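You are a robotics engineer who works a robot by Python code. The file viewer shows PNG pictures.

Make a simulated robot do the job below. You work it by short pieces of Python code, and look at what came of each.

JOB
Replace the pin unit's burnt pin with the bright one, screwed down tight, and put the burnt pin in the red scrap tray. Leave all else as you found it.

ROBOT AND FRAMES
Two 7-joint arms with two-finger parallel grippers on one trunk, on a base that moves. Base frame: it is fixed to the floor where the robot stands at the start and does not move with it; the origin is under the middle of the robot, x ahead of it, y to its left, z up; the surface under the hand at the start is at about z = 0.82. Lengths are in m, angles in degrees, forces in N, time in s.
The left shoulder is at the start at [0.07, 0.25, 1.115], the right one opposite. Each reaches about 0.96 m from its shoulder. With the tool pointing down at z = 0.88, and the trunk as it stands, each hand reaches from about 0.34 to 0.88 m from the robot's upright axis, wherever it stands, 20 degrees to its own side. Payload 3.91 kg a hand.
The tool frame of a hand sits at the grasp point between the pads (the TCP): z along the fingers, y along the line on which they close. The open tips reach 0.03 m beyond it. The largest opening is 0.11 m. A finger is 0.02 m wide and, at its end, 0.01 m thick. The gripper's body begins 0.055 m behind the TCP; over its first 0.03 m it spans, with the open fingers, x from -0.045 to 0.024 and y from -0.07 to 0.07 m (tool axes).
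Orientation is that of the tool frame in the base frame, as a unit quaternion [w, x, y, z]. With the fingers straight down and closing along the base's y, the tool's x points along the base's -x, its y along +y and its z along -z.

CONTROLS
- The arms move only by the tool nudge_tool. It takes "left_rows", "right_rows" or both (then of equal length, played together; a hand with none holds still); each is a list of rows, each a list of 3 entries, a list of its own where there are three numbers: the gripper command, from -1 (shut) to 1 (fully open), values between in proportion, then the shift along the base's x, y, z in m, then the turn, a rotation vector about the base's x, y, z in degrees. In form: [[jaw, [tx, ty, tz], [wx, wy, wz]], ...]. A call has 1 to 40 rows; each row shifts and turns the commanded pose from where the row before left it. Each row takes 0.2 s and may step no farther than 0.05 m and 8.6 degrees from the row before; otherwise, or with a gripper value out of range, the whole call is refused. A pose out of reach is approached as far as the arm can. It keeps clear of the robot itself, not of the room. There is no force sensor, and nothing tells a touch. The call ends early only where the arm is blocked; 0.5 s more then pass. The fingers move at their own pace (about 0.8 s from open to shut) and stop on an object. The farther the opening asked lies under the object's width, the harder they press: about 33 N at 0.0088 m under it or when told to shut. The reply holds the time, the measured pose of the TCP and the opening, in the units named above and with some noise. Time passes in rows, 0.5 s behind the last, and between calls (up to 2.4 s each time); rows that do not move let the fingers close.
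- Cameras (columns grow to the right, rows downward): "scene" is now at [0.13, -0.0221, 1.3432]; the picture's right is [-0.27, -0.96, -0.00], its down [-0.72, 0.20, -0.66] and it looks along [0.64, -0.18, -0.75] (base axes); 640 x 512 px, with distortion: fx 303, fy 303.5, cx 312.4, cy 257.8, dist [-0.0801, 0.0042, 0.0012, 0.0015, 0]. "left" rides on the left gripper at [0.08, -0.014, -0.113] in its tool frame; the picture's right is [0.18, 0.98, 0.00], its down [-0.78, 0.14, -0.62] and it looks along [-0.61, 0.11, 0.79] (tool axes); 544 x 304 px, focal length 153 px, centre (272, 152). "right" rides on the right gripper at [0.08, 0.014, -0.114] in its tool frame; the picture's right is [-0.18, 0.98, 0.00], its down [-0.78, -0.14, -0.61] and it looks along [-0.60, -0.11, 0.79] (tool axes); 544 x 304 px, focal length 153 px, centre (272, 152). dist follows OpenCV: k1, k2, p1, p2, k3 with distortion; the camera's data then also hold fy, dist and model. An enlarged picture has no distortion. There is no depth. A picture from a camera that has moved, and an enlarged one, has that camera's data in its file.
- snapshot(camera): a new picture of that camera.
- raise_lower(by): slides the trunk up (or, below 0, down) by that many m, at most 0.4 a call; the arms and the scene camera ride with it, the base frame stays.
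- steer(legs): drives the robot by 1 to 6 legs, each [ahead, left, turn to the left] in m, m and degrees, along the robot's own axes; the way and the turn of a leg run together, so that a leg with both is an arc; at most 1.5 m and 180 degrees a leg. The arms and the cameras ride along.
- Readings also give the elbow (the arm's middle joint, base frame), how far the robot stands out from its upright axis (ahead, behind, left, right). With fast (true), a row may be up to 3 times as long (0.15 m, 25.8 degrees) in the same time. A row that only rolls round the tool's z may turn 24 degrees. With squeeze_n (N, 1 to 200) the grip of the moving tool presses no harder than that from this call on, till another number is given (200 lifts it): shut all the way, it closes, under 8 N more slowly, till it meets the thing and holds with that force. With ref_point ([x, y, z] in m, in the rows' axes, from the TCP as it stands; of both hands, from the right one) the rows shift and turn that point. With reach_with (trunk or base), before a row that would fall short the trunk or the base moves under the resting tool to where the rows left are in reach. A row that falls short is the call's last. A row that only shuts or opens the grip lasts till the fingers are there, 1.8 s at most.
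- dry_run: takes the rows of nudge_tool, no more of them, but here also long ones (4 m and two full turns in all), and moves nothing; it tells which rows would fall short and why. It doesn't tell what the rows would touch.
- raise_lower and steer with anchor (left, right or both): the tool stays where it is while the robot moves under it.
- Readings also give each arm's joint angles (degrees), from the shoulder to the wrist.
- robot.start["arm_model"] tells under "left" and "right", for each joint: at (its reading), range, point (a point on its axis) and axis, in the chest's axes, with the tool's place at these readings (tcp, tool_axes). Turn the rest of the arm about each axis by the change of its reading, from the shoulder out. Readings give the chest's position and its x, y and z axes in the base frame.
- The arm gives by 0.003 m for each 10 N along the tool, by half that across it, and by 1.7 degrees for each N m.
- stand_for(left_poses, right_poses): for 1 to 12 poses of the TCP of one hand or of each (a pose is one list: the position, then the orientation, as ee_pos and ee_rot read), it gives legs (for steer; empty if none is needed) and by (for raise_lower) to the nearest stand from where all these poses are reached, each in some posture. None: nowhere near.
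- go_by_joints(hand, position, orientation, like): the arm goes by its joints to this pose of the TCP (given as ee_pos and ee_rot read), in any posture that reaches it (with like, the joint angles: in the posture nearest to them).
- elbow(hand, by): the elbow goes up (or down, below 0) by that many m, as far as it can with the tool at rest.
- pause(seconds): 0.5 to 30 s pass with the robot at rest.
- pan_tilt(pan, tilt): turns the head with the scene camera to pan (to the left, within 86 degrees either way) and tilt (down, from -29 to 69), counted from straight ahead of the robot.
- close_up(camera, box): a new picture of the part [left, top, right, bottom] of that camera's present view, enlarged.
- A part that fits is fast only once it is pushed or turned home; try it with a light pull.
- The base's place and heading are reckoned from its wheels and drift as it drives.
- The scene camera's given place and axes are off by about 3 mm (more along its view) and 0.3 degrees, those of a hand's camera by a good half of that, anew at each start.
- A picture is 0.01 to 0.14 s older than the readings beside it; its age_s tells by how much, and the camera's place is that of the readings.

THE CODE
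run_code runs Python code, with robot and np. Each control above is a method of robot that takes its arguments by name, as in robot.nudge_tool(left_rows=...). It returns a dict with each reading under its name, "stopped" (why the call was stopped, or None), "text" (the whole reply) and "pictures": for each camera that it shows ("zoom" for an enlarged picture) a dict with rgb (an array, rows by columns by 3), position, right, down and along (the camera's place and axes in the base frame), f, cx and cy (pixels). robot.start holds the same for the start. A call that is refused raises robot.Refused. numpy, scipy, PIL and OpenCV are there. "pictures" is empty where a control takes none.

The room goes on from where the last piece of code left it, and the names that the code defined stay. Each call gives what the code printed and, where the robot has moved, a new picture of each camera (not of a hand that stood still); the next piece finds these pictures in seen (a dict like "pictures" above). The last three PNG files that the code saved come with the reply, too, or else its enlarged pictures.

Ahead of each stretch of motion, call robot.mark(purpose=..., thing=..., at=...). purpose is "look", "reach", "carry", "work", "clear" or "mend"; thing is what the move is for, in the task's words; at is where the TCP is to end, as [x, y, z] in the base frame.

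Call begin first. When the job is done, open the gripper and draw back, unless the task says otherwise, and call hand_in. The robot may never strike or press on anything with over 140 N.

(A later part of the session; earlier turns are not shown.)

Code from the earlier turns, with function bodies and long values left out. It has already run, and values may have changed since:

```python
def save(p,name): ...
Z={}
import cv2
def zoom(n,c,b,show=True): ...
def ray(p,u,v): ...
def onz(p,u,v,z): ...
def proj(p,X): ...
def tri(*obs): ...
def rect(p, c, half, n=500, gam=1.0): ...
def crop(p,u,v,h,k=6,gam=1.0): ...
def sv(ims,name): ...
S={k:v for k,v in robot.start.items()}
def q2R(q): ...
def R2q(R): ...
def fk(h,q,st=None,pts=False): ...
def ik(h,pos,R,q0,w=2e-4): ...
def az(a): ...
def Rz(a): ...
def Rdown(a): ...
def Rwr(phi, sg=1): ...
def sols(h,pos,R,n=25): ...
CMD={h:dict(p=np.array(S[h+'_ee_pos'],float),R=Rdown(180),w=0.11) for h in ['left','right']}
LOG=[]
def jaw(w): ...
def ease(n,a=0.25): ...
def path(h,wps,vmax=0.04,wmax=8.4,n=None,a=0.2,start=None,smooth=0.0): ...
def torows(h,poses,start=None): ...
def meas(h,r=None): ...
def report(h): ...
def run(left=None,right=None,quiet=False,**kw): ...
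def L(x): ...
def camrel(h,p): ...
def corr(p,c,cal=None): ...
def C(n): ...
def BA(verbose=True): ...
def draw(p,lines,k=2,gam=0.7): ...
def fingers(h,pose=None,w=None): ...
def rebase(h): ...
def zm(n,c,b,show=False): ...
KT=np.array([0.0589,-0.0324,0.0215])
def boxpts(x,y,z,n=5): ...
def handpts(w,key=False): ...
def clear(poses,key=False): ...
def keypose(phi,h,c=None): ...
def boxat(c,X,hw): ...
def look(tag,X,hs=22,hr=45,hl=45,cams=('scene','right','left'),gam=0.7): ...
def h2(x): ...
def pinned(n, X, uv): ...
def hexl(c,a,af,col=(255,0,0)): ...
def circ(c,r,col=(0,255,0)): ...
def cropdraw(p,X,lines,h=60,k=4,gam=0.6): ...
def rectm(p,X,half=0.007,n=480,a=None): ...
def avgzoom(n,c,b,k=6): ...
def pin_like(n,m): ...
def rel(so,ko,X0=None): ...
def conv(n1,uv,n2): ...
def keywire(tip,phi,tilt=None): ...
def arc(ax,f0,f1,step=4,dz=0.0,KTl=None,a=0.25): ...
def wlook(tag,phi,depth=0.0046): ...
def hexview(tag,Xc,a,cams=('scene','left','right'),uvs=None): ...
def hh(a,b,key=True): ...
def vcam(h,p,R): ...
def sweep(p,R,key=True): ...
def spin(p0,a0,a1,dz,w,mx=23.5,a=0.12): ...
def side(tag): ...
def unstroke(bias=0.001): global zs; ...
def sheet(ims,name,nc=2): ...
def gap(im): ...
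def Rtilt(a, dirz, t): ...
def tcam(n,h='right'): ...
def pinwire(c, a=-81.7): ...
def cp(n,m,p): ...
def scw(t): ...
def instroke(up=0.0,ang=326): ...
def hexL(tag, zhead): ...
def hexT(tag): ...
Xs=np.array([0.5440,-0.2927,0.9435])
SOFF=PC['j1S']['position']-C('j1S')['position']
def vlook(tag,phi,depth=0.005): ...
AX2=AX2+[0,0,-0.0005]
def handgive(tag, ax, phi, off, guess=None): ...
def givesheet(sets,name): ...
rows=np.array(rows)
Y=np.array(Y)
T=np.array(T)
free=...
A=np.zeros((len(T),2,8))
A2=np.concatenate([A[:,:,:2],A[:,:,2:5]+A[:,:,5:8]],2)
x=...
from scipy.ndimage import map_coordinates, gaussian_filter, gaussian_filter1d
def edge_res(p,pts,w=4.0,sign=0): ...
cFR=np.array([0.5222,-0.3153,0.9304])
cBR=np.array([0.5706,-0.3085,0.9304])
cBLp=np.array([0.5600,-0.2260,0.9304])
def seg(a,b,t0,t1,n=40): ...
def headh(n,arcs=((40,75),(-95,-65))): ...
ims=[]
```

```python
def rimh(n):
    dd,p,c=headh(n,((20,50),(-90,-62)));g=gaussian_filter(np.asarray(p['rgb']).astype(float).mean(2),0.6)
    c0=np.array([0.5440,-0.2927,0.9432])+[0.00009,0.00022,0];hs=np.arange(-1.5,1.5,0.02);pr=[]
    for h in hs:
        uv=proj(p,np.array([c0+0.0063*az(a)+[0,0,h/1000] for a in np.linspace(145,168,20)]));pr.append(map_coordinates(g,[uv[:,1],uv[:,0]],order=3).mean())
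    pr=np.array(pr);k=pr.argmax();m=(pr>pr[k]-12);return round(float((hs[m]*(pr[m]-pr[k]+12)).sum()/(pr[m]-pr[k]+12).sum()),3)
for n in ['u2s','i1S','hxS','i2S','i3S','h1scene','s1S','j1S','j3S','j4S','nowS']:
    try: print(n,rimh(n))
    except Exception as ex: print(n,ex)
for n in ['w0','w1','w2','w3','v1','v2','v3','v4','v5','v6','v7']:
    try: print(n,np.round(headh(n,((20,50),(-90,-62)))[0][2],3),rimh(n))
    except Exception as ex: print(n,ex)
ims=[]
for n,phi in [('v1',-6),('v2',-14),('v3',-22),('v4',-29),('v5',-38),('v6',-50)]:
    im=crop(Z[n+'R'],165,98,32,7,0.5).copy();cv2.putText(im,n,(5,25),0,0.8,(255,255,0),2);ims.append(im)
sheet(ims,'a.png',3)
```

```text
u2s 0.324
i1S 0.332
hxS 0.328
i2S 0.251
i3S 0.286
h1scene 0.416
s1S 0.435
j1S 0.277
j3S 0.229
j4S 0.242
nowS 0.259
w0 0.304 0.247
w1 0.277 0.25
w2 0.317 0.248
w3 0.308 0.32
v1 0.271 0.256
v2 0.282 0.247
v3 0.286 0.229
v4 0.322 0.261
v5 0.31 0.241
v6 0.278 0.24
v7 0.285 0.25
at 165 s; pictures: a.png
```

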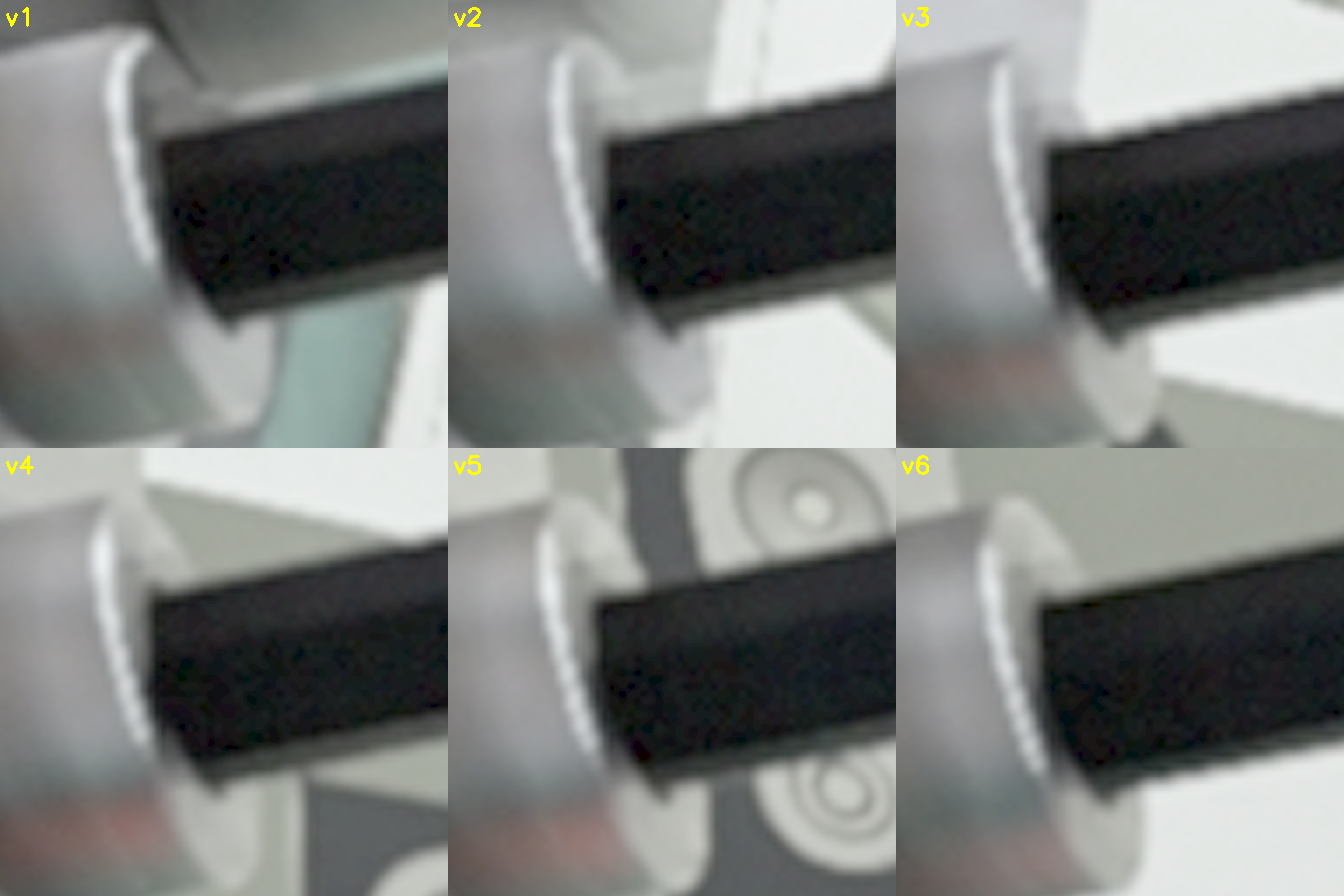

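```python
a1=arc(AX2,-64,-62,1.0);pe,Re,_=a1[-1]
robot.mark(purpose='clear',thing='hex key',at=L(pe+[0,0,0.02]))
r=run(right=a1+[(pe+[0,0,z],Re,0) for z in (0.002,0.006,0.013,0.02)])
hexview('h9',Xs,-60,('scene','left','right'),{'scene':SOFF})
zm('g30','right',[200,50,300,106]);zm('g31','right',[185,25,345,160]);sv([draw(C('g28'),[],1,0.6),draw(C('g30'),[],1,0.6)],'b.png')
zm('g32','scene',boxat('scene',Xs+[0.015,-0.03,0.04],36));p=C('g32');p['position']=p['position']+SOFF
sv([draw(p,keywire(Xs+[0,0,0.015],-62))],'c.png');print(S['right_elbow'])
```

```text
t 166.2 rows 6 chest [0.0057, -0.101, 1.118] [0.0014, -0.1025, 0.2]
right pos [ 0.5538 -0.3491  0.9779] err mm [  0.57   4.66 -11.8 ] deg [-1.85  1.49  0.56] w 0.0072 q [4.1, 49.7, -10.7, 132.0, 28.2, -26.8, 114.0]
0.5381022264006159
1.8091680319780443
1.6407248231489027
[0.1096, -0.6501, 0.8595]
at 166 s; pictures: scene, right, a.png, b.png, c.png
```

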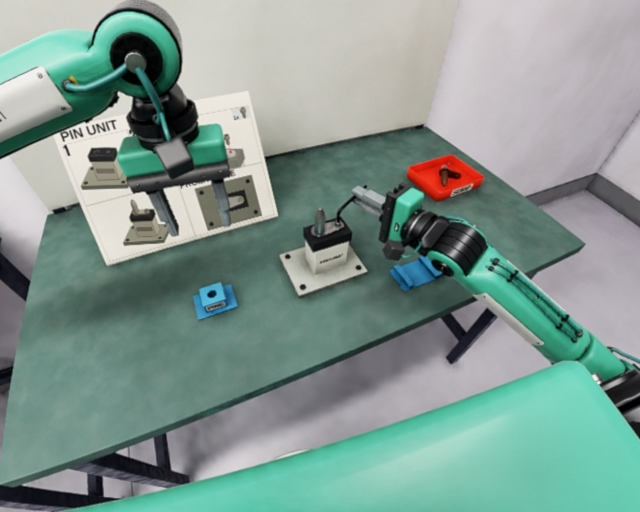

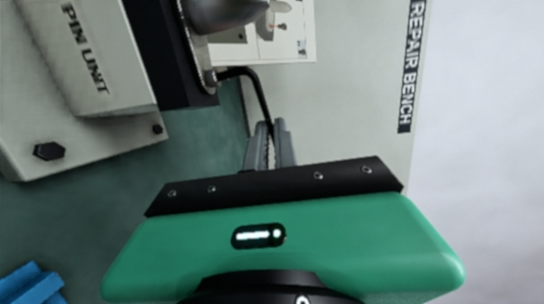

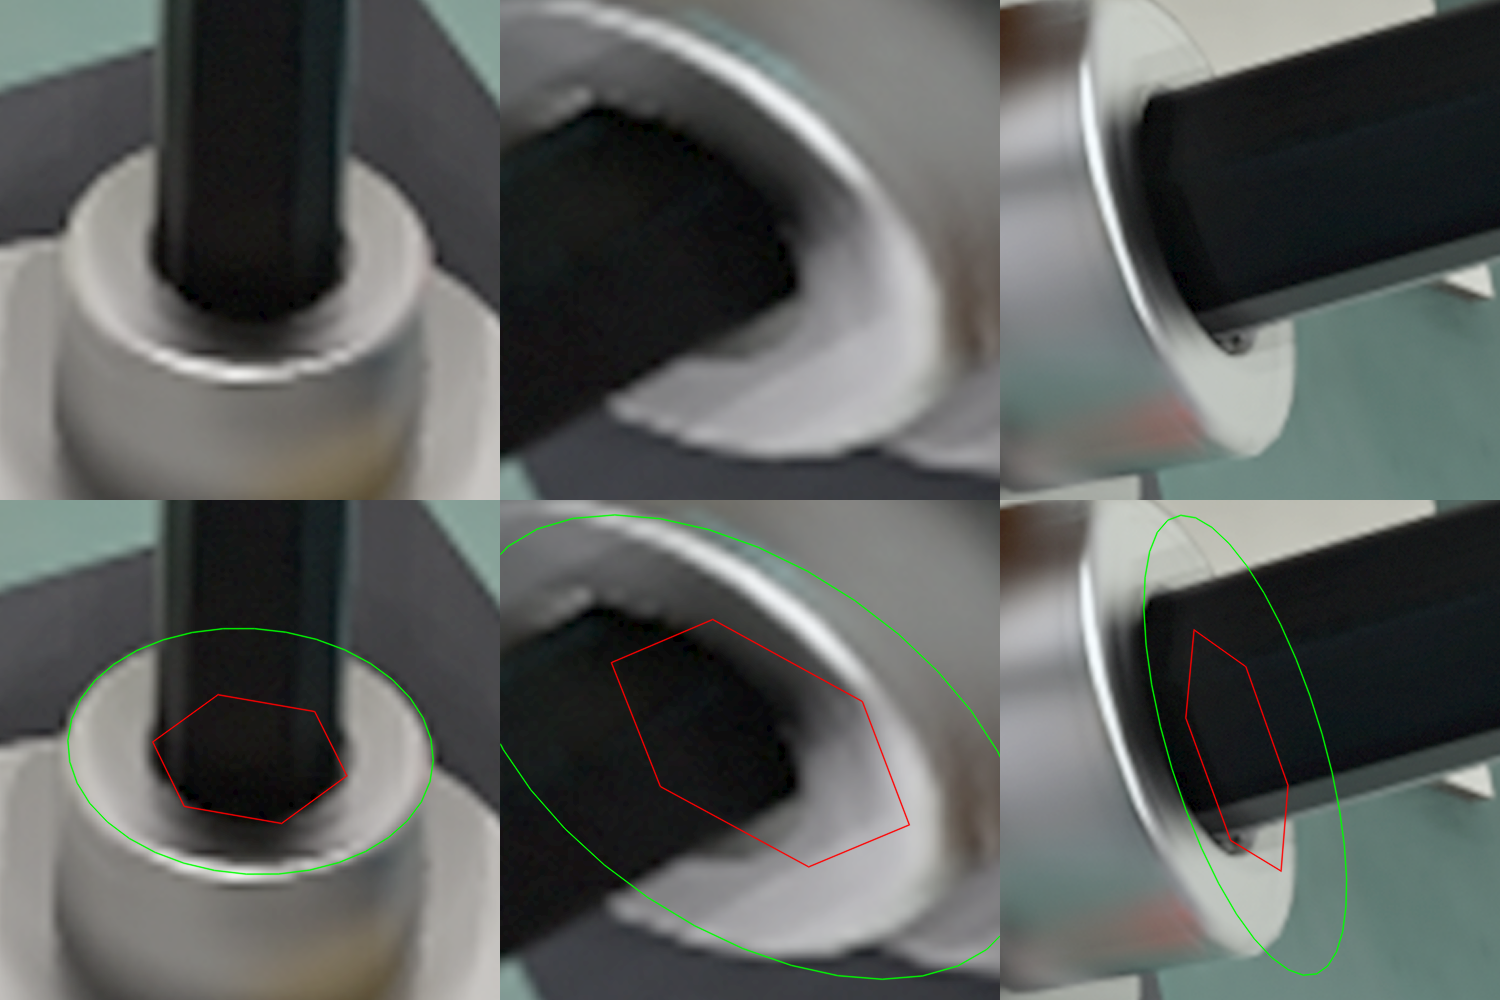

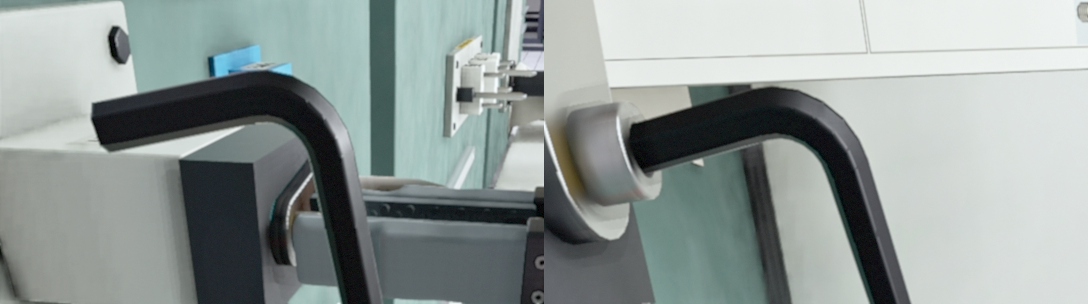

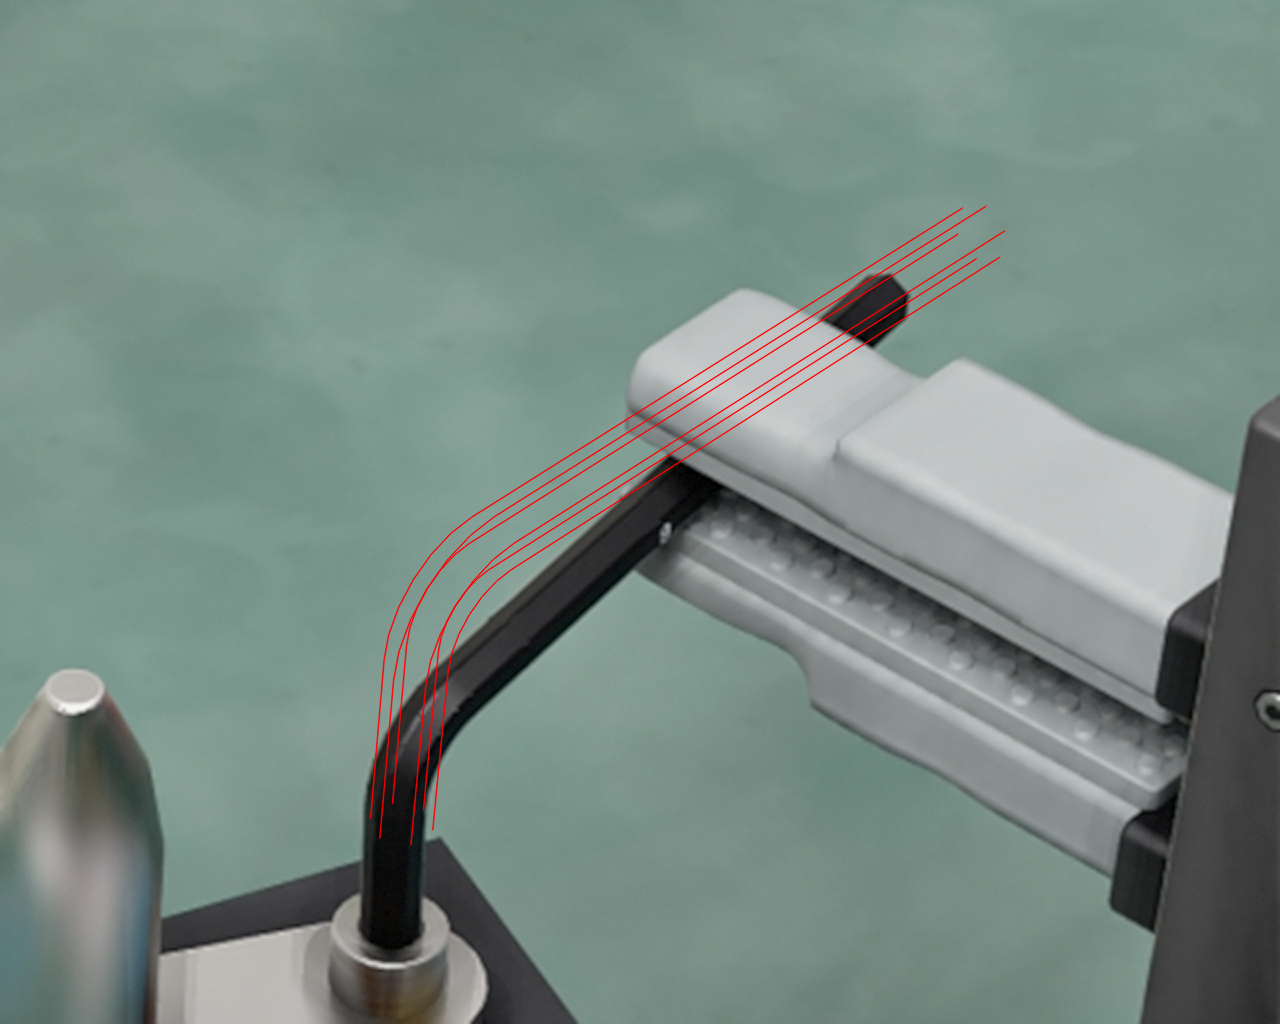

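```python
Rn=Rwr(-60.3);pn=AX2-Rn@KT+[0,0,0.0003]
robot.mark(purpose='mend',thing='hex key',at=L(pn))
r=run(right=[(pe+[0,0,0.012],Re,0),(pe+[0,0,0.005],Re,0),((pe+pn)/2+[0,0,0.001],Rwr(-61.2),0),(pn,Rn,0),(pn,Rn,0)])
zm('v8','scene',boxat('scene',Xs+[0.015,-0.03,0.02],34));zm('v8R','right',[190,40,330,140])
vlook('v8',-60.3,0.0046)
def gauge():
    rr=S;f=np.zeros((3,2));ch=np.array(rr['robot x, y, heading'][:2])
    for h in ['left','right']:
        p,R,P=fk(h,rr[h+'_joint angles'],rr,True);f+=np.array([P[3][:2]-ch,P[5][:2]-ch,p[:2]-ch])
    print('gauge',np.round((np.array(rr['chest axes'][2][:2])-x[:2]-np.array([f[:,0]@x[2:5],f[:,1]@x[5:8]]))*1e4,1))
gauge()
zm('g33','right',[200,50,300,106]);sv([draw(C('g28'),[],1,0.6),draw(C('g33'),[],1,0.6)],'c.png')
```

```text
t 167.5 rows 5 chest [0.0037, -0.1016, 1.1182] [0.0014, -0.1027, 0.1]
right pos [ 0.5552 -0.3543  0.9701] err mm [ 0.13 -0.83  0.1 ] deg [ 0.31 -0.27 -0.27] w 0.0058 q [2.3, 49.5, -10.7, 130.0, 28.6, -21.1, 113.1]
fk-cmd tool mm [ 1.4031  2.876  -2.2769] deg [ 0.2272 -0.4571 -0.1586] chest [0.0032, -0.001, 1.0] [ 0.1294 -0.1224  1.3465]
gauge [ 0.5 -0.9]
at 167 s; pictures: scene, right, a.png, b.png, c.png
```

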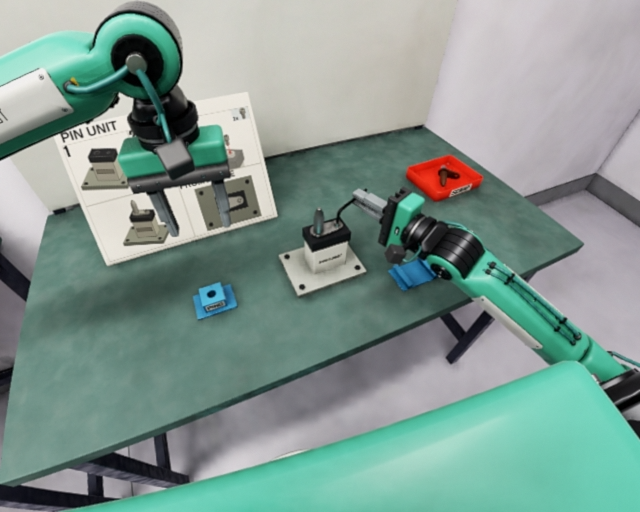

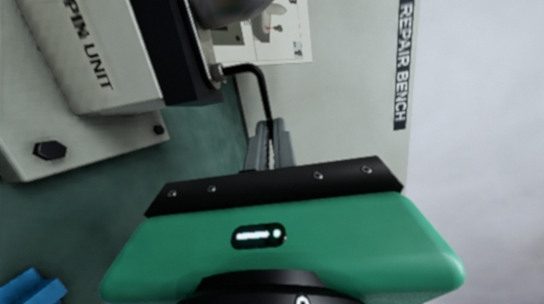

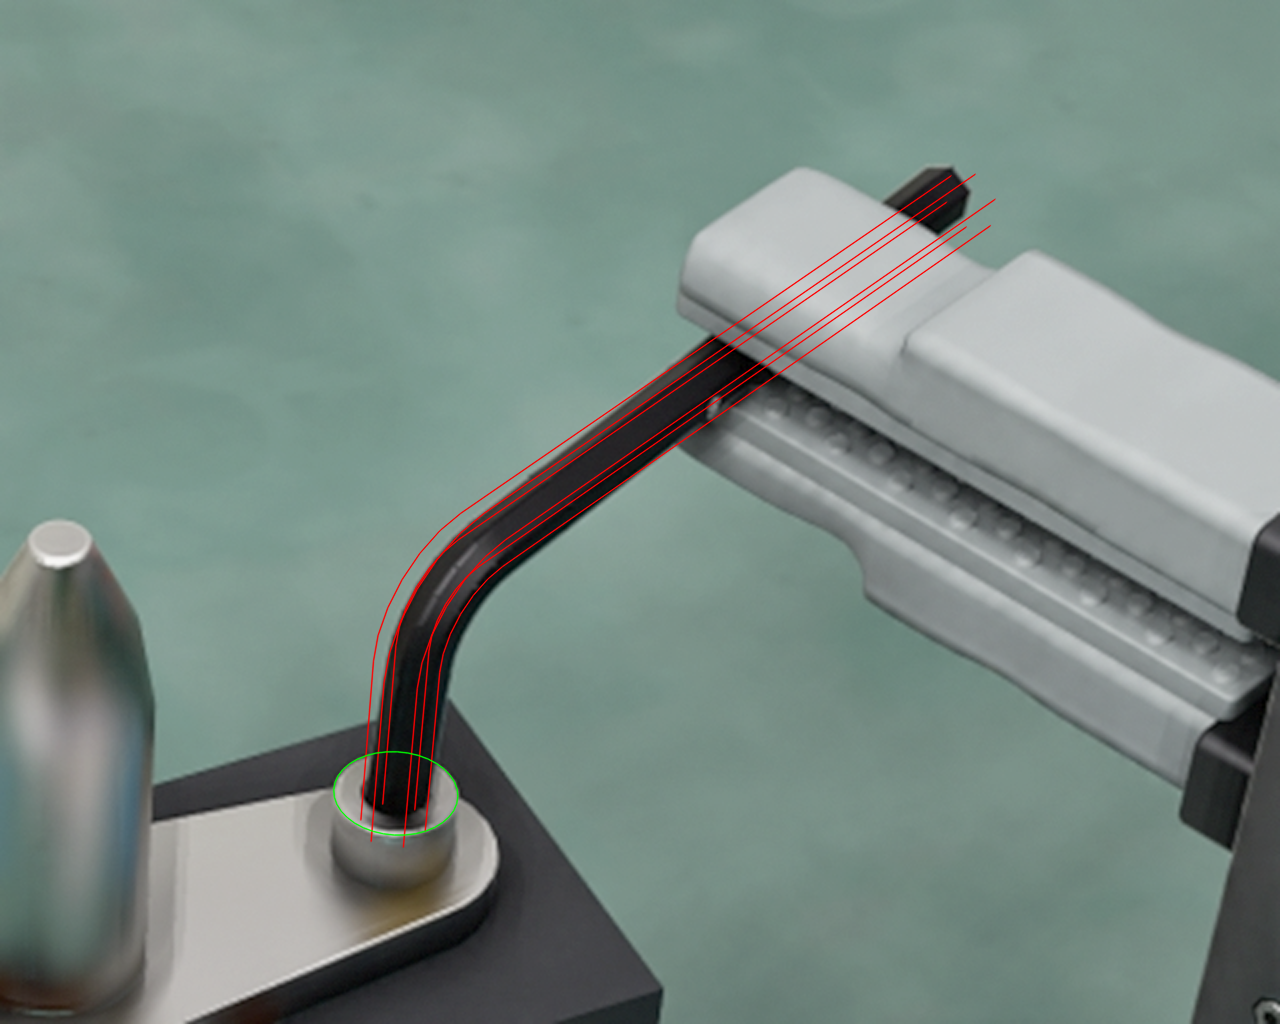

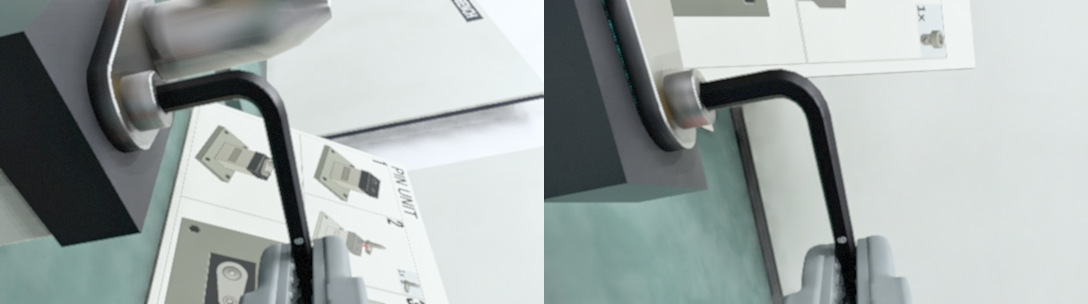

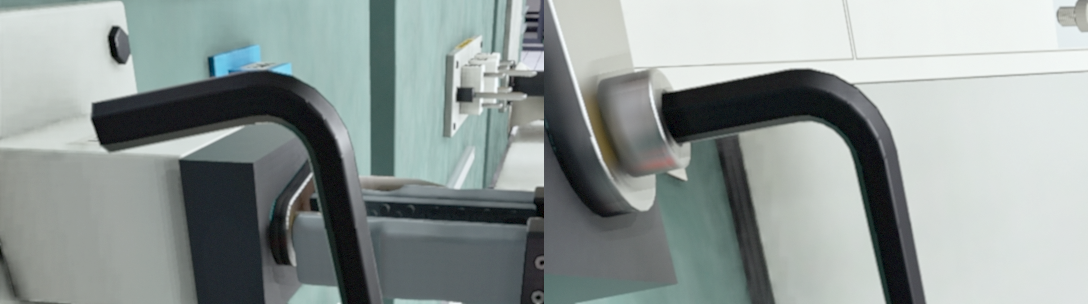

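```python
import dis
print(gauge())
r=vlook('w0',-60.3,0.0045)
print(r)
p=robot.snapshot(camera='scene')['pictures']['scene']
from PIL import Image
Image.fromarray(p['rgb']).save('sc.png')
```

```text
gauge [ 0.5 -0.9]
None
fk-cmd tool mm [ 1.4031  2.876  -2.2769] deg [ 0.2272 -0.4571 -0.1586] chest [0.0032, -0.001, 1.0] [ 0.1299 -0.1222  1.3438]
None
at 167 s; pictures: a.png, b.png, sc.png
```

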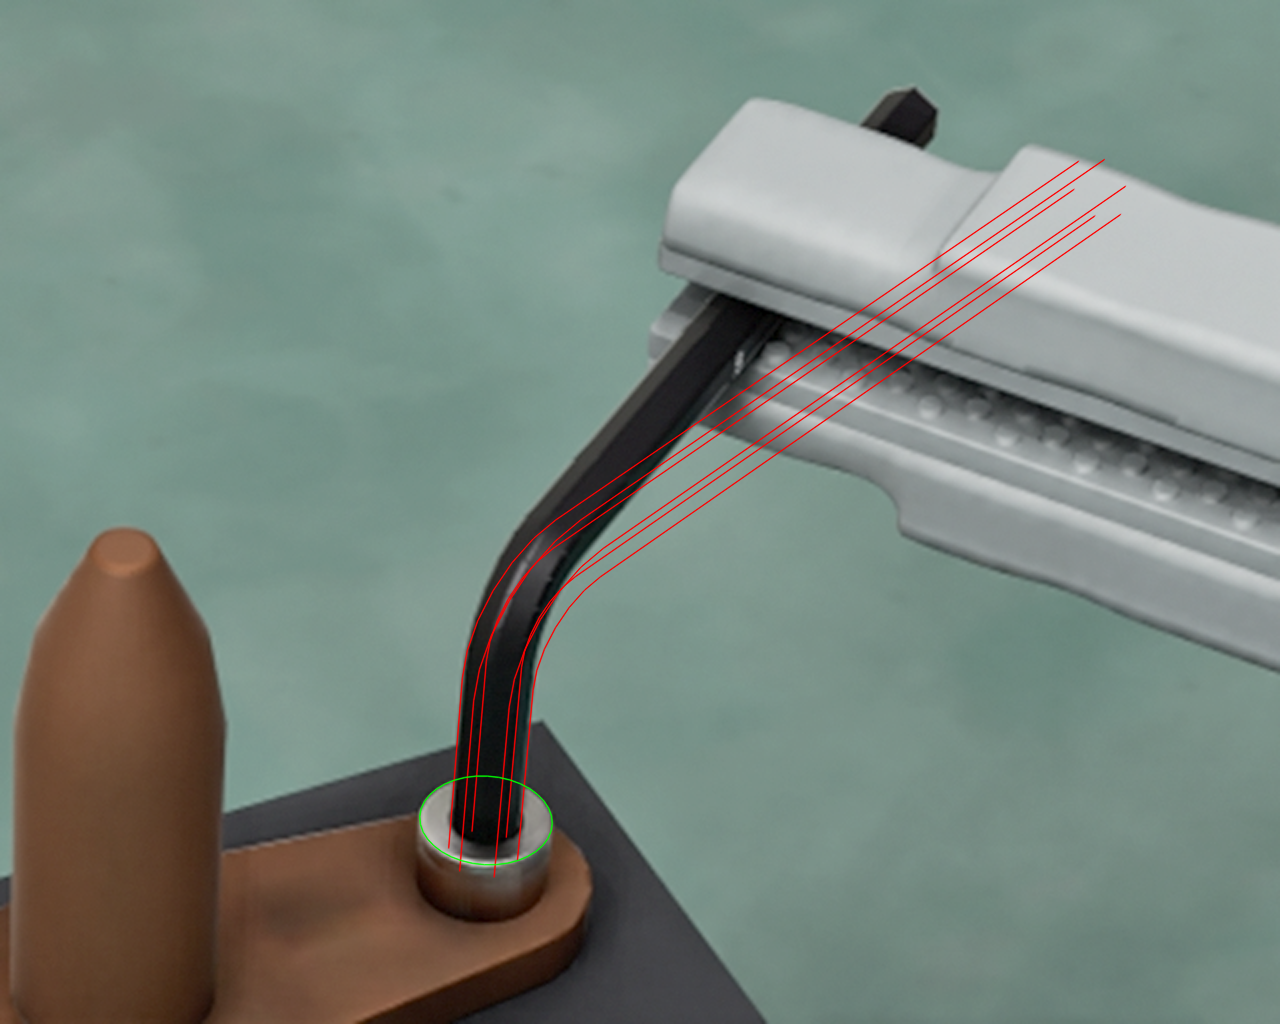

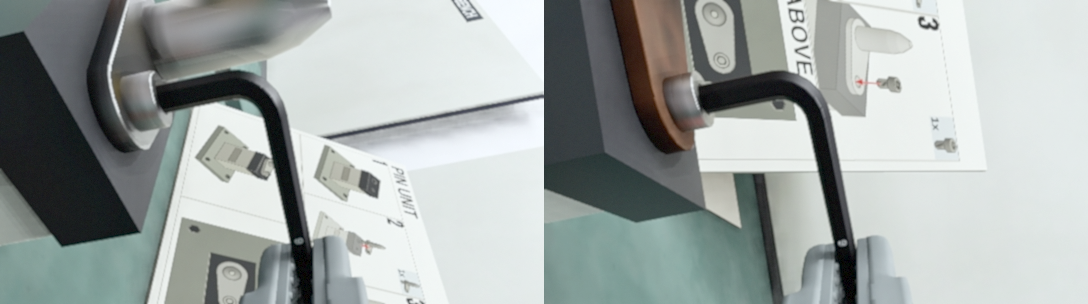

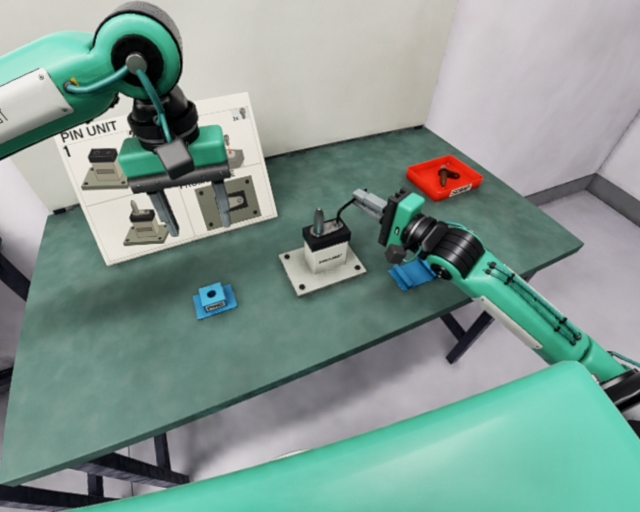

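```python
print(list(Z.keys())[-30:])
dis.dis(vlook)
```

```text
['j4S', 'j4R', 'j4L', 'j5R', 'v1', 'v1R', 'v2', 'v2R', 'v3', 'v3R', 'v4', 'v4R', 'v5', 'v5R', 'v6', 'v6R', 'v7', 'v7R', 'nowS', 'nowL', 'nowR', 'h9scene', 'h9left', 'h9right', 'g30', 'g31', 'g32', 'v8', 'v8R', 'g33']
  9           RESUME                   0

 10           LOAD_FAST                0 (tag)
              LOAD_GLOBAL              0 (Z)
              CONTAINS_OP              1
              POP_JUMP_IF_FALSE       51 (to L1)
              LOAD_GLOBAL              3 (zm + NULL)
              LOAD_FAST                0 (tag)
              LOAD_CONST               1 ('scene')
              LOAD_GLOBAL              5 (boxat + NULL)
              LOAD_CONST               1 ('scene')
              LOAD_GLOBAL              6 (Xs)
              BUILD_LIST               0
              LOAD_CONST               2 ((0.02, -0.015, 0.02))
              LIST_EXTEND              1
              BINARY_OP                0 (+)
              LOAD_CONST               3 (32)
              CALL                     3
              CALL                     3
              POP_TOP
              LOAD_GLOBAL              3 (zm + NULL)
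              LOAD_FAST                0 (tag)
              LOAD_CONST               4 ('R')
              BINARY_OP                0 (+)
              LOAD_CONST               5 ('right')
              BUILD_LIST               0
              LOAD_CONST               6 ((190, 40, 330, 140))
              LIST_EXTEND              1
              CALL                     3
              POP_TOP

 11   L1:     LOAD_GLOBAL              9 (C + NULL)
              LOAD_FAST                0 (tag)
              CALL                     1
              STORE_FAST_LOAD_FAST    51 (p, p)
              LOAD_CONST               7 ('position')
              BINARY_SUBSCR
              LOAD_GLOBAL             10 (SOFF)
              BINARY_OP                0 (+)
              LOAD_FAST                3 (p)
              LOAD_CONST               7 ('position')
              STORE_SUBSCR

 12           LOAD_GLOBAL             13 (sv + NULL)
              LOAD_GLOBAL             15 (draw + NULL)
              LOAD_FAST                3 (p)
              LOAD_GLOBAL             17 (keywire + NULL)
              LOAD_GLOBAL              6 (Xs)
              LOAD_CONST               8 (0)
              LOAD_CONST               8 (0)
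              LOAD_FAST                2 (depth)
              BUILD_LIST               3
              BINARY_OP               10 (-)
              LOAD_FAST                1 (phi)
              CALL                     2
              LOAD_GLOBAL             19 (circ + NULL)
              LOAD_GLOBAL              6 (Xs)
              LOAD_CONST               9 (0.0065)
              CALL                     2
              BUILD_LIST               1
              BINARY_OP                0 (+)
              CALL                     2
              BUILD_LIST               1
              LOAD_CONST              10 ('a.png')
              CALL                     2
              POP_TOP

 13           LOAD_GLOBAL             13 (sv + NULL)
              LOAD_GLOBAL             15 (draw + NULL)
              LOAD_GLOBAL              9 (C + NULL)
              LOAD_CONST              11 ('v0R')
              CALL                     1
              BUILD_LIST               0
              LOAD_CONST              12 (1)
              LOAD_CONST              13 (0.6)
              CALL                     4
              LOAD_GLOBAL             15 (draw + NULL)
              LOAD_GLOBAL              9 (C + NULL)
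              LOAD_FAST                0 (tag)
              LOAD_CONST               4 ('R')
              BINARY_OP                0 (+)
              CALL                     1
              BUILD_LIST               0
              LOAD_CONST              12 (1)
              LOAD_CONST              13 (0.6)
              CALL                     4
              BUILD_LIST               2
              LOAD_CONST              14 ('b.png')
              CALL                     2
              POP_TOP

 14           LOAD_GLOBAL             21 (fk + NULL)
              LOAD_CONST               5 ('right')
              LOAD_GLOBAL             22 (S)
              LOAD_CONST              15 ('right_joint angles')
              BINARY_SUBSCR
              LOAD_GLOBAL             22 (S)
              CALL                     3
              UNPACK_SEQUENCE          2
              STORE_FAST_STORE_FAST   69 (fp, fR)

 15           LOAD_GLOBAL             25 (print + NULL)
              LOAD_CONST              16 ('fk-cmd tool mm')
              LOAD_GLOBAL             26 (CMD)
              LOAD_CONST               5 ('right')
              BINARY_SUBSCR
              LOAD_CONST               4 ('R')
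              BINARY_SUBSCR
              LOAD_ATTR               28 (T)
              LOAD_FAST                4 (fp)
              LOAD_GLOBAL             26 (CMD)
              LOAD_CONST               5 ('right')
              BINARY_SUBSCR
              LOAD_CONST              17 ('p')
              BINARY_SUBSCR
              BINARY_OP               10 (-)
              BINARY_OP                4 (@)
              LOAD_CONST              18 (1000)
              BINARY_OP                5 (*)
              LOAD_CONST              19 ('deg')
              LOAD_GLOBAL             30 (Rot)
              LOAD_ATTR               33 (from_matrix + NULL|self)
              LOAD_FAST                5 (fR)
              LOAD_GLOBAL             26 (CMD)
              LOAD_CONST               5 ('right')
              BINARY_SUBSCR
              LOAD_CONST               4 ('R')
              BINARY_SUBSCR
              LOAD_ATTR               28 (T)
              BINARY_OP                4 (@)
              CALL                     1
              LOAD_ATTR               35 (as_rotvec + NULL|self)
              LOAD_CONST              20 (True)
              LOAD_CONST              21 (('degrees',))
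              CALL_KW                  1
              LOAD_CONST              22 ('chest')
              LOAD_GLOBAL             22 (S)
              LOAD_CONST              23 ('chest axes')
              BINARY_SUBSCR
              LOAD_CONST              24 (2)
              BINARY_SUBSCR
              LOAD_GLOBAL              0 (Z)
              LOAD_FAST                0 (tag)
              BINARY_SUBSCR
              LOAD_CONST               7 ('position')
              BINARY_SUBSCR
              CALL                     7
              POP_TOP
              RETURN_CONST             0 (None)
at 167 s; pictures: none, as the robot has not moved
```

```python
vlook('xa0',-60.3,0.0045)
```

```text
fk-cmd tool mm [ 1.4031  2.876  -2.2769] deg [ 0.2272 -0.4571 -0.1586] chest [0.0032, -0.001, 1.0] [ 0.1294 -0.1224  1.3465]
at 167 s; pictures: a.png, b.png
```

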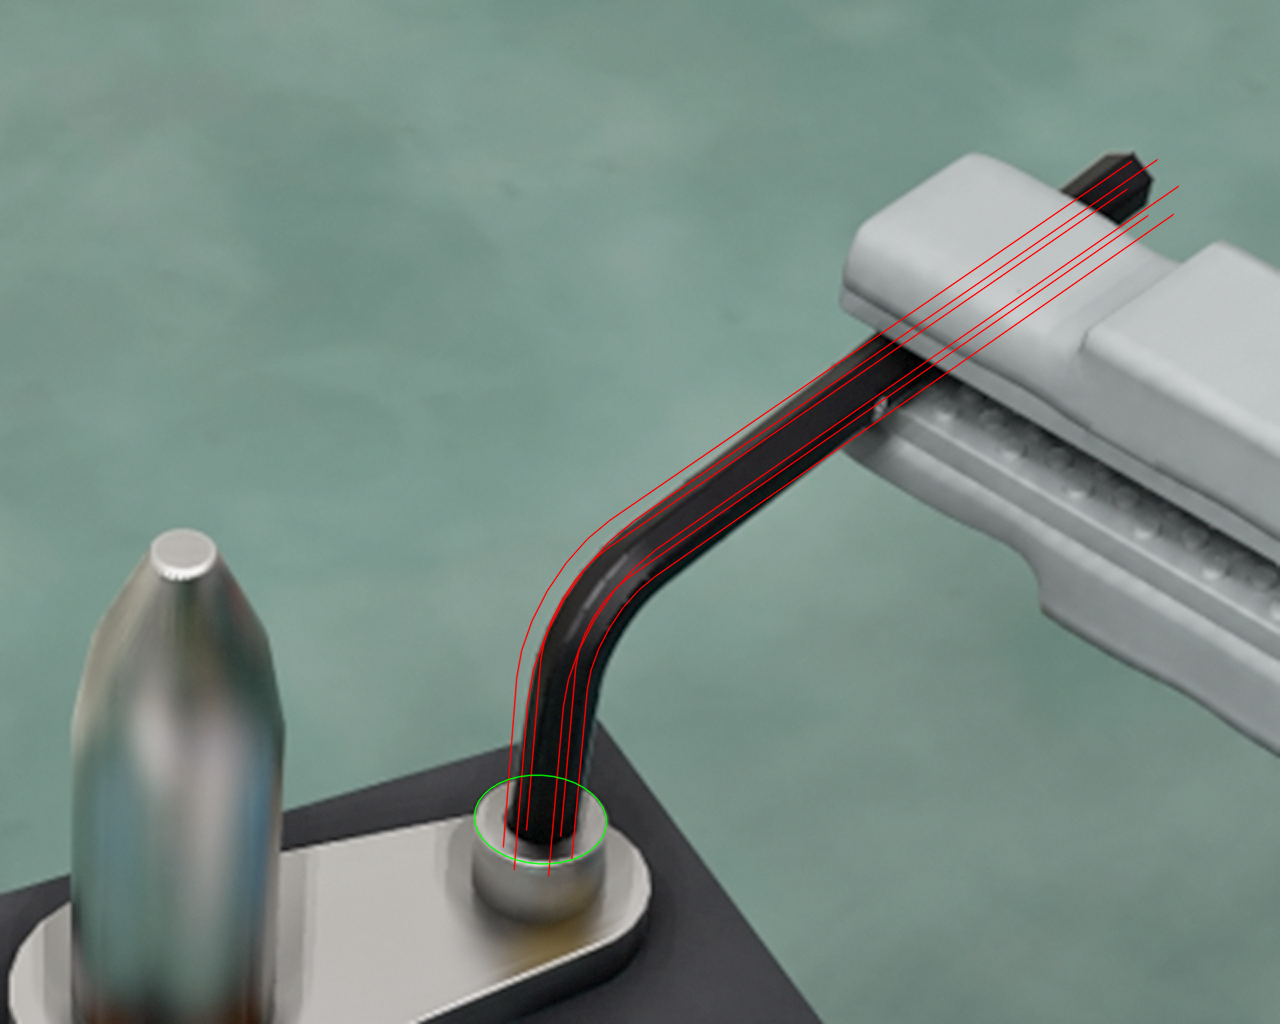

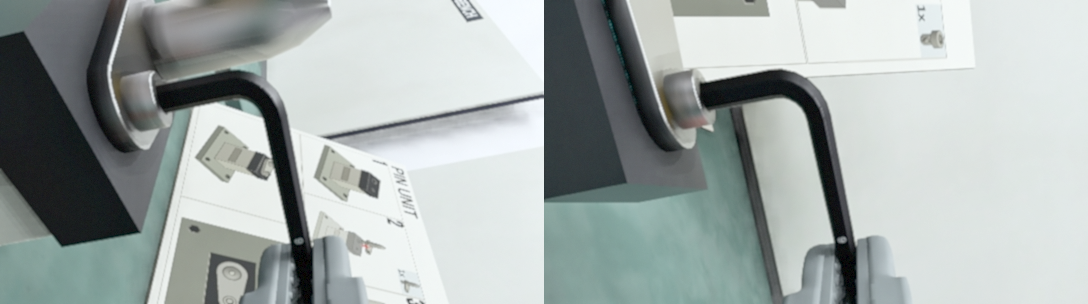

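```python
p0=CMD['right']['p'].copy(); Rn=CMD['right']['R'].copy()
robot.mark(purpose='clear',thing='hex key out of the screw',at=L(p0+[0,0,0.003]))
run(right=[(p0+[0,0,d],Rn,0) for d in (0.001,0.002,0.003)])
print(gauge())
vlook('xa1',-60.3,0.0015)
```

```text
t 168.4 rows 3 chest [0.0039, -0.1016, 1.1181] [0.0014, -0.1026, 0.1]
right pos [ 0.5552 -0.3542  0.9729] err mm [ 0.13 -0.73 -0.1 ] deg [-0.08 -0.14 -0.15] w 0.0058 q [2.8, 49.9, -10.8, 130.3, 28.9, -21.8, 113.1]
gauge [ 2.5 -2.9]
None
fk-cmd tool mm [ 2.0489  2.6664 -1.8626] deg [-0.2125 -0.3254 -0.0404] chest [0.0034, -0.0012, 1.0] [ 0.1296 -0.1224  1.3463]
at 168 s; pictures: scene, a.png, b.png
```

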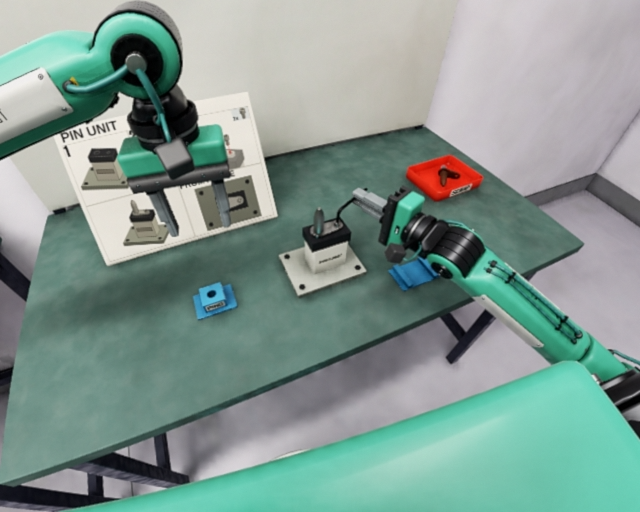

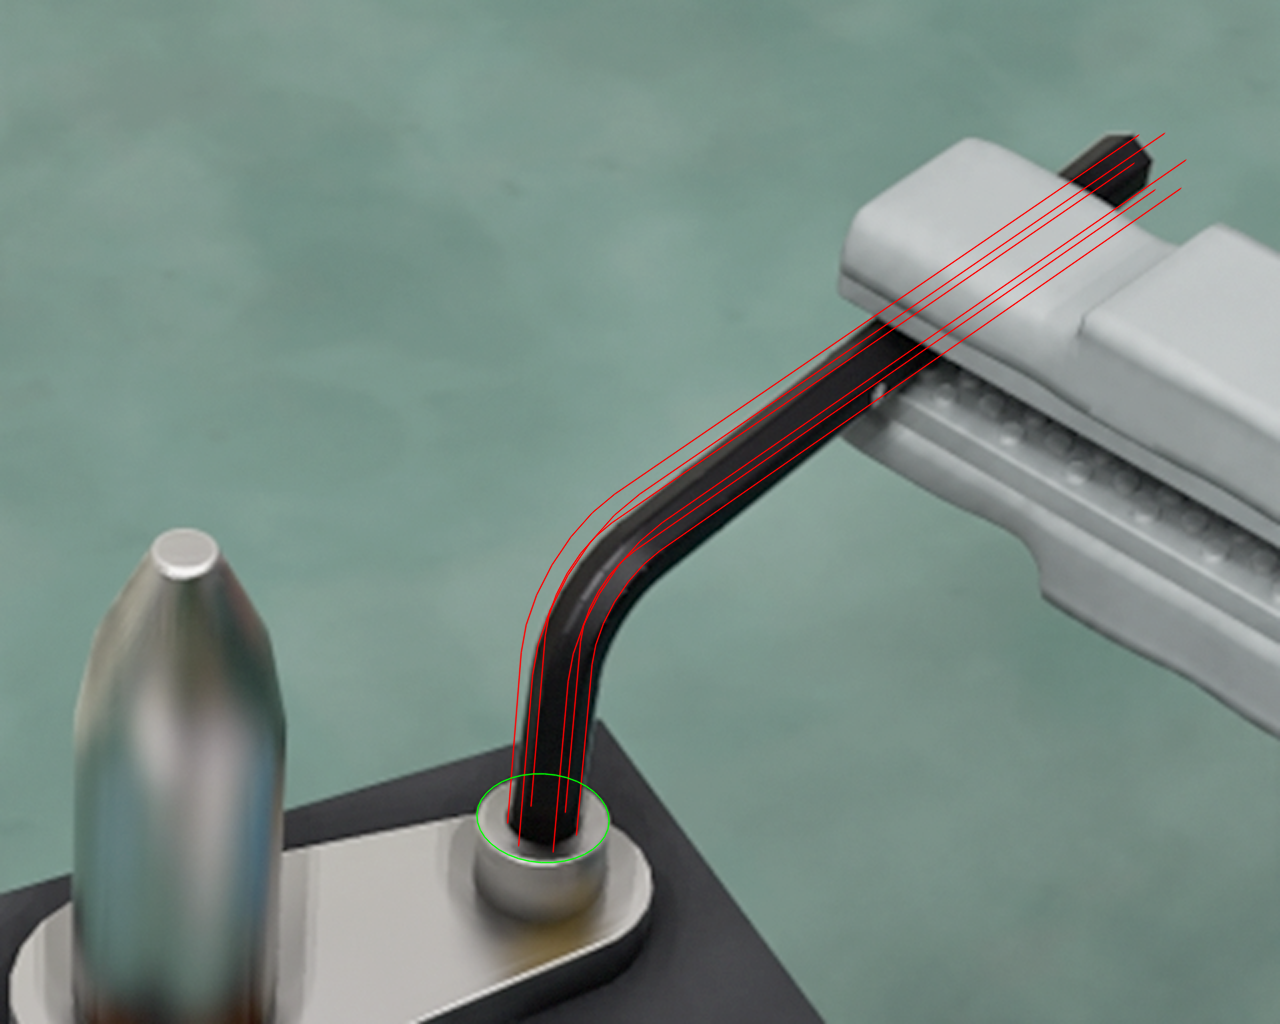

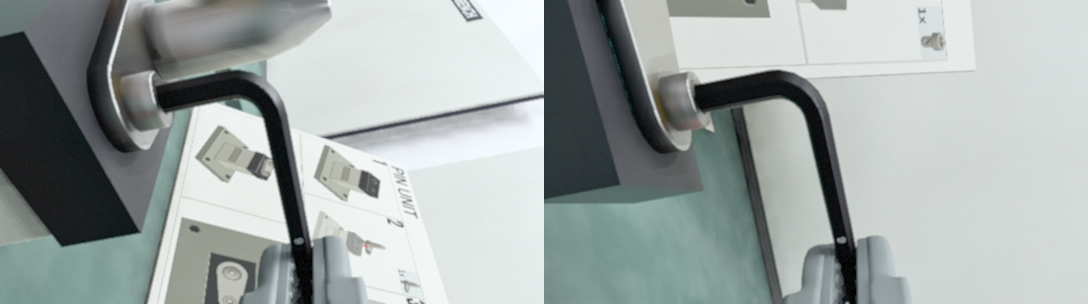

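```python
zm('xa1L','left',boxat('left',Xs+[0,0,0.015],24))
zm('xa1R2','right',[200,45,290,96])
pL=C('xa1L'); pR=C('xa1R2')
ln=keywire(Xs-[0,0,0.004],-58)+[circ(Xs,0.0065)]
sv([draw(pL,ln,2,0.7),],'a.png'); sv([draw(pR,ln,2,0.6)],'b.png')
sv([draw(pL,[],2,0.7),],'c.png')
dis.dis(gauge)
```

```text
7           RESUME                   0

  8           LOAD_GLOBAL              0 (S)
              STORE_FAST               0 (rr)
              LOAD_GLOBAL              2 (np)
              LOAD_ATTR                5 (zeros + NULL|self)
              LOAD_CONST               1 ((3, 2))
              CALL                     1
              STORE_FAST               1 (f)
              LOAD_GLOBAL              2 (np)
              LOAD_ATTR                7 (array + NULL|self)
              LOAD_FAST                0 (rr)
              LOAD_CONST               2 ('robot x, y, heading')
              BINARY_SUBSCR
              LOAD_CONST               0 (None)
              LOAD_CONST               3 (2)
              BINARY_SLICE
              CALL                     1
              STORE_FAST               2 (ch)

  9           LOAD_CONST               4 (('left', 'right'))
              GET_ITER
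      L1:     FOR_ITER                75 (to L2)
              STORE_FAST               3 (h)

 10           LOAD_GLOBAL              9 (fk + NULL)
              LOAD_FAST_LOAD_FAST     48 (h, rr)
              LOAD_FAST                3 (h)
              LOAD_CONST               5 ('_joint angles')
              BINARY_OP                0 (+)
              BINARY_SUBSCR
              LOAD_FAST                0 (rr)
              LOAD_CONST               6 (True)
              CALL                     4
              UNPACK_SEQUENCE          3
              STORE_FAST_STORE_FAST   69 (p, R)
              STORE_FAST_LOAD_FAST    97 (P, f)
              LOAD_GLOBAL              2 (np)
              LOAD_ATTR                7 (array + NULL|self)
              LOAD_FAST                6 (P)
              LOAD_CONST               7 (3)
              BINARY_SUBSCR
              LOAD_CONST               0 (None)
              LOAD_CONST               3 (2)
              BINARY_SLICE
              LOAD_FAST                2 (ch)
              BINARY_OP               10 (-)
              LOAD_FAST                6 (P)
              LOAD_CONST               8 (5)
              BINARY_SUBSCR
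              LOAD_CONST               0 (None)
              LOAD_CONST               3 (2)
              BINARY_SLICE
              LOAD_FAST                2 (ch)
              BINARY_OP               10 (-)
              LOAD_FAST                4 (p)
              LOAD_CONST               0 (None)
              LOAD_CONST               3 (2)
              BINARY_SLICE
              LOAD_FAST                2 (ch)
              BINARY_OP               10 (-)
              BUILD_LIST               3
              CALL                     1
              BINARY_OP               13 (+=)
              STORE_FAST               1 (f)
              JUMP_BACKWARD           77 (to L1)

  9   L2:     END_FOR
              POP_TOP

 11           LOAD_GLOBAL             11 (print + NULL)
              LOAD_CONST               9 ('gauge')
              LOAD_GLOBAL              2 (np)
              LOAD_ATTR               13 (round + NULL|self)
              LOAD_GLOBAL              2 (np)
              LOAD_ATTR                7 (array + NULL|self)
              LOAD_FAST                0 (rr)
              LOAD_CONST              10 ('chest axes')
              BINARY_SUBSCR
              LOAD_CONST               3 (2)
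              BINARY_SUBSCR
              LOAD_CONST               0 (None)
              LOAD_CONST               3 (2)
              BINARY_SLICE
              CALL                     1
              LOAD_GLOBAL             14 (x)
              LOAD_CONST               0 (None)
              LOAD_CONST               3 (2)
              BINARY_SLICE
              BINARY_OP               10 (-)
              LOAD_GLOBAL              2 (np)
              LOAD_ATTR                7 (array + NULL|self)
              LOAD_FAST                1 (f)
              LOAD_CONST               0 (None)
              LOAD_CONST               0 (None)
              BUILD_SLICE              2
              LOAD_CONST              11 (0)
              BUILD_TUPLE              2
              BINARY_SUBSCR
              LOAD_GLOBAL             14 (x)
              LOAD_CONST               3 (2)
              LOAD_CONST               8 (5)
              BINARY_SLICE
              BINARY_OP                4 (@)
              LOAD_FAST                1 (f)
              LOAD_CONST               0 (None)
              LOAD_CONST               0 (None)
              BUILD_SLICE              2
              LOAD_CONST              12 (1)
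              BUILD_TUPLE              2
              BINARY_SUBSCR
              LOAD_GLOBAL             14 (x)
              LOAD_CONST               8 (5)
              LOAD_CONST              13 (8)
              BINARY_SLICE
              BINARY_OP                4 (@)
              BUILD_LIST               2
              CALL                     1
              BINARY_OP               10 (-)
              LOAD_CONST              14 (10000.0)
              BINARY_OP                5 (*)
              LOAD_CONST              12 (1)
              CALL                     2
              CALL                     2
              POP_TOP
              RETURN_CONST             0 (None)
at 168 s; pictures: a.png, b.png, c.png
```

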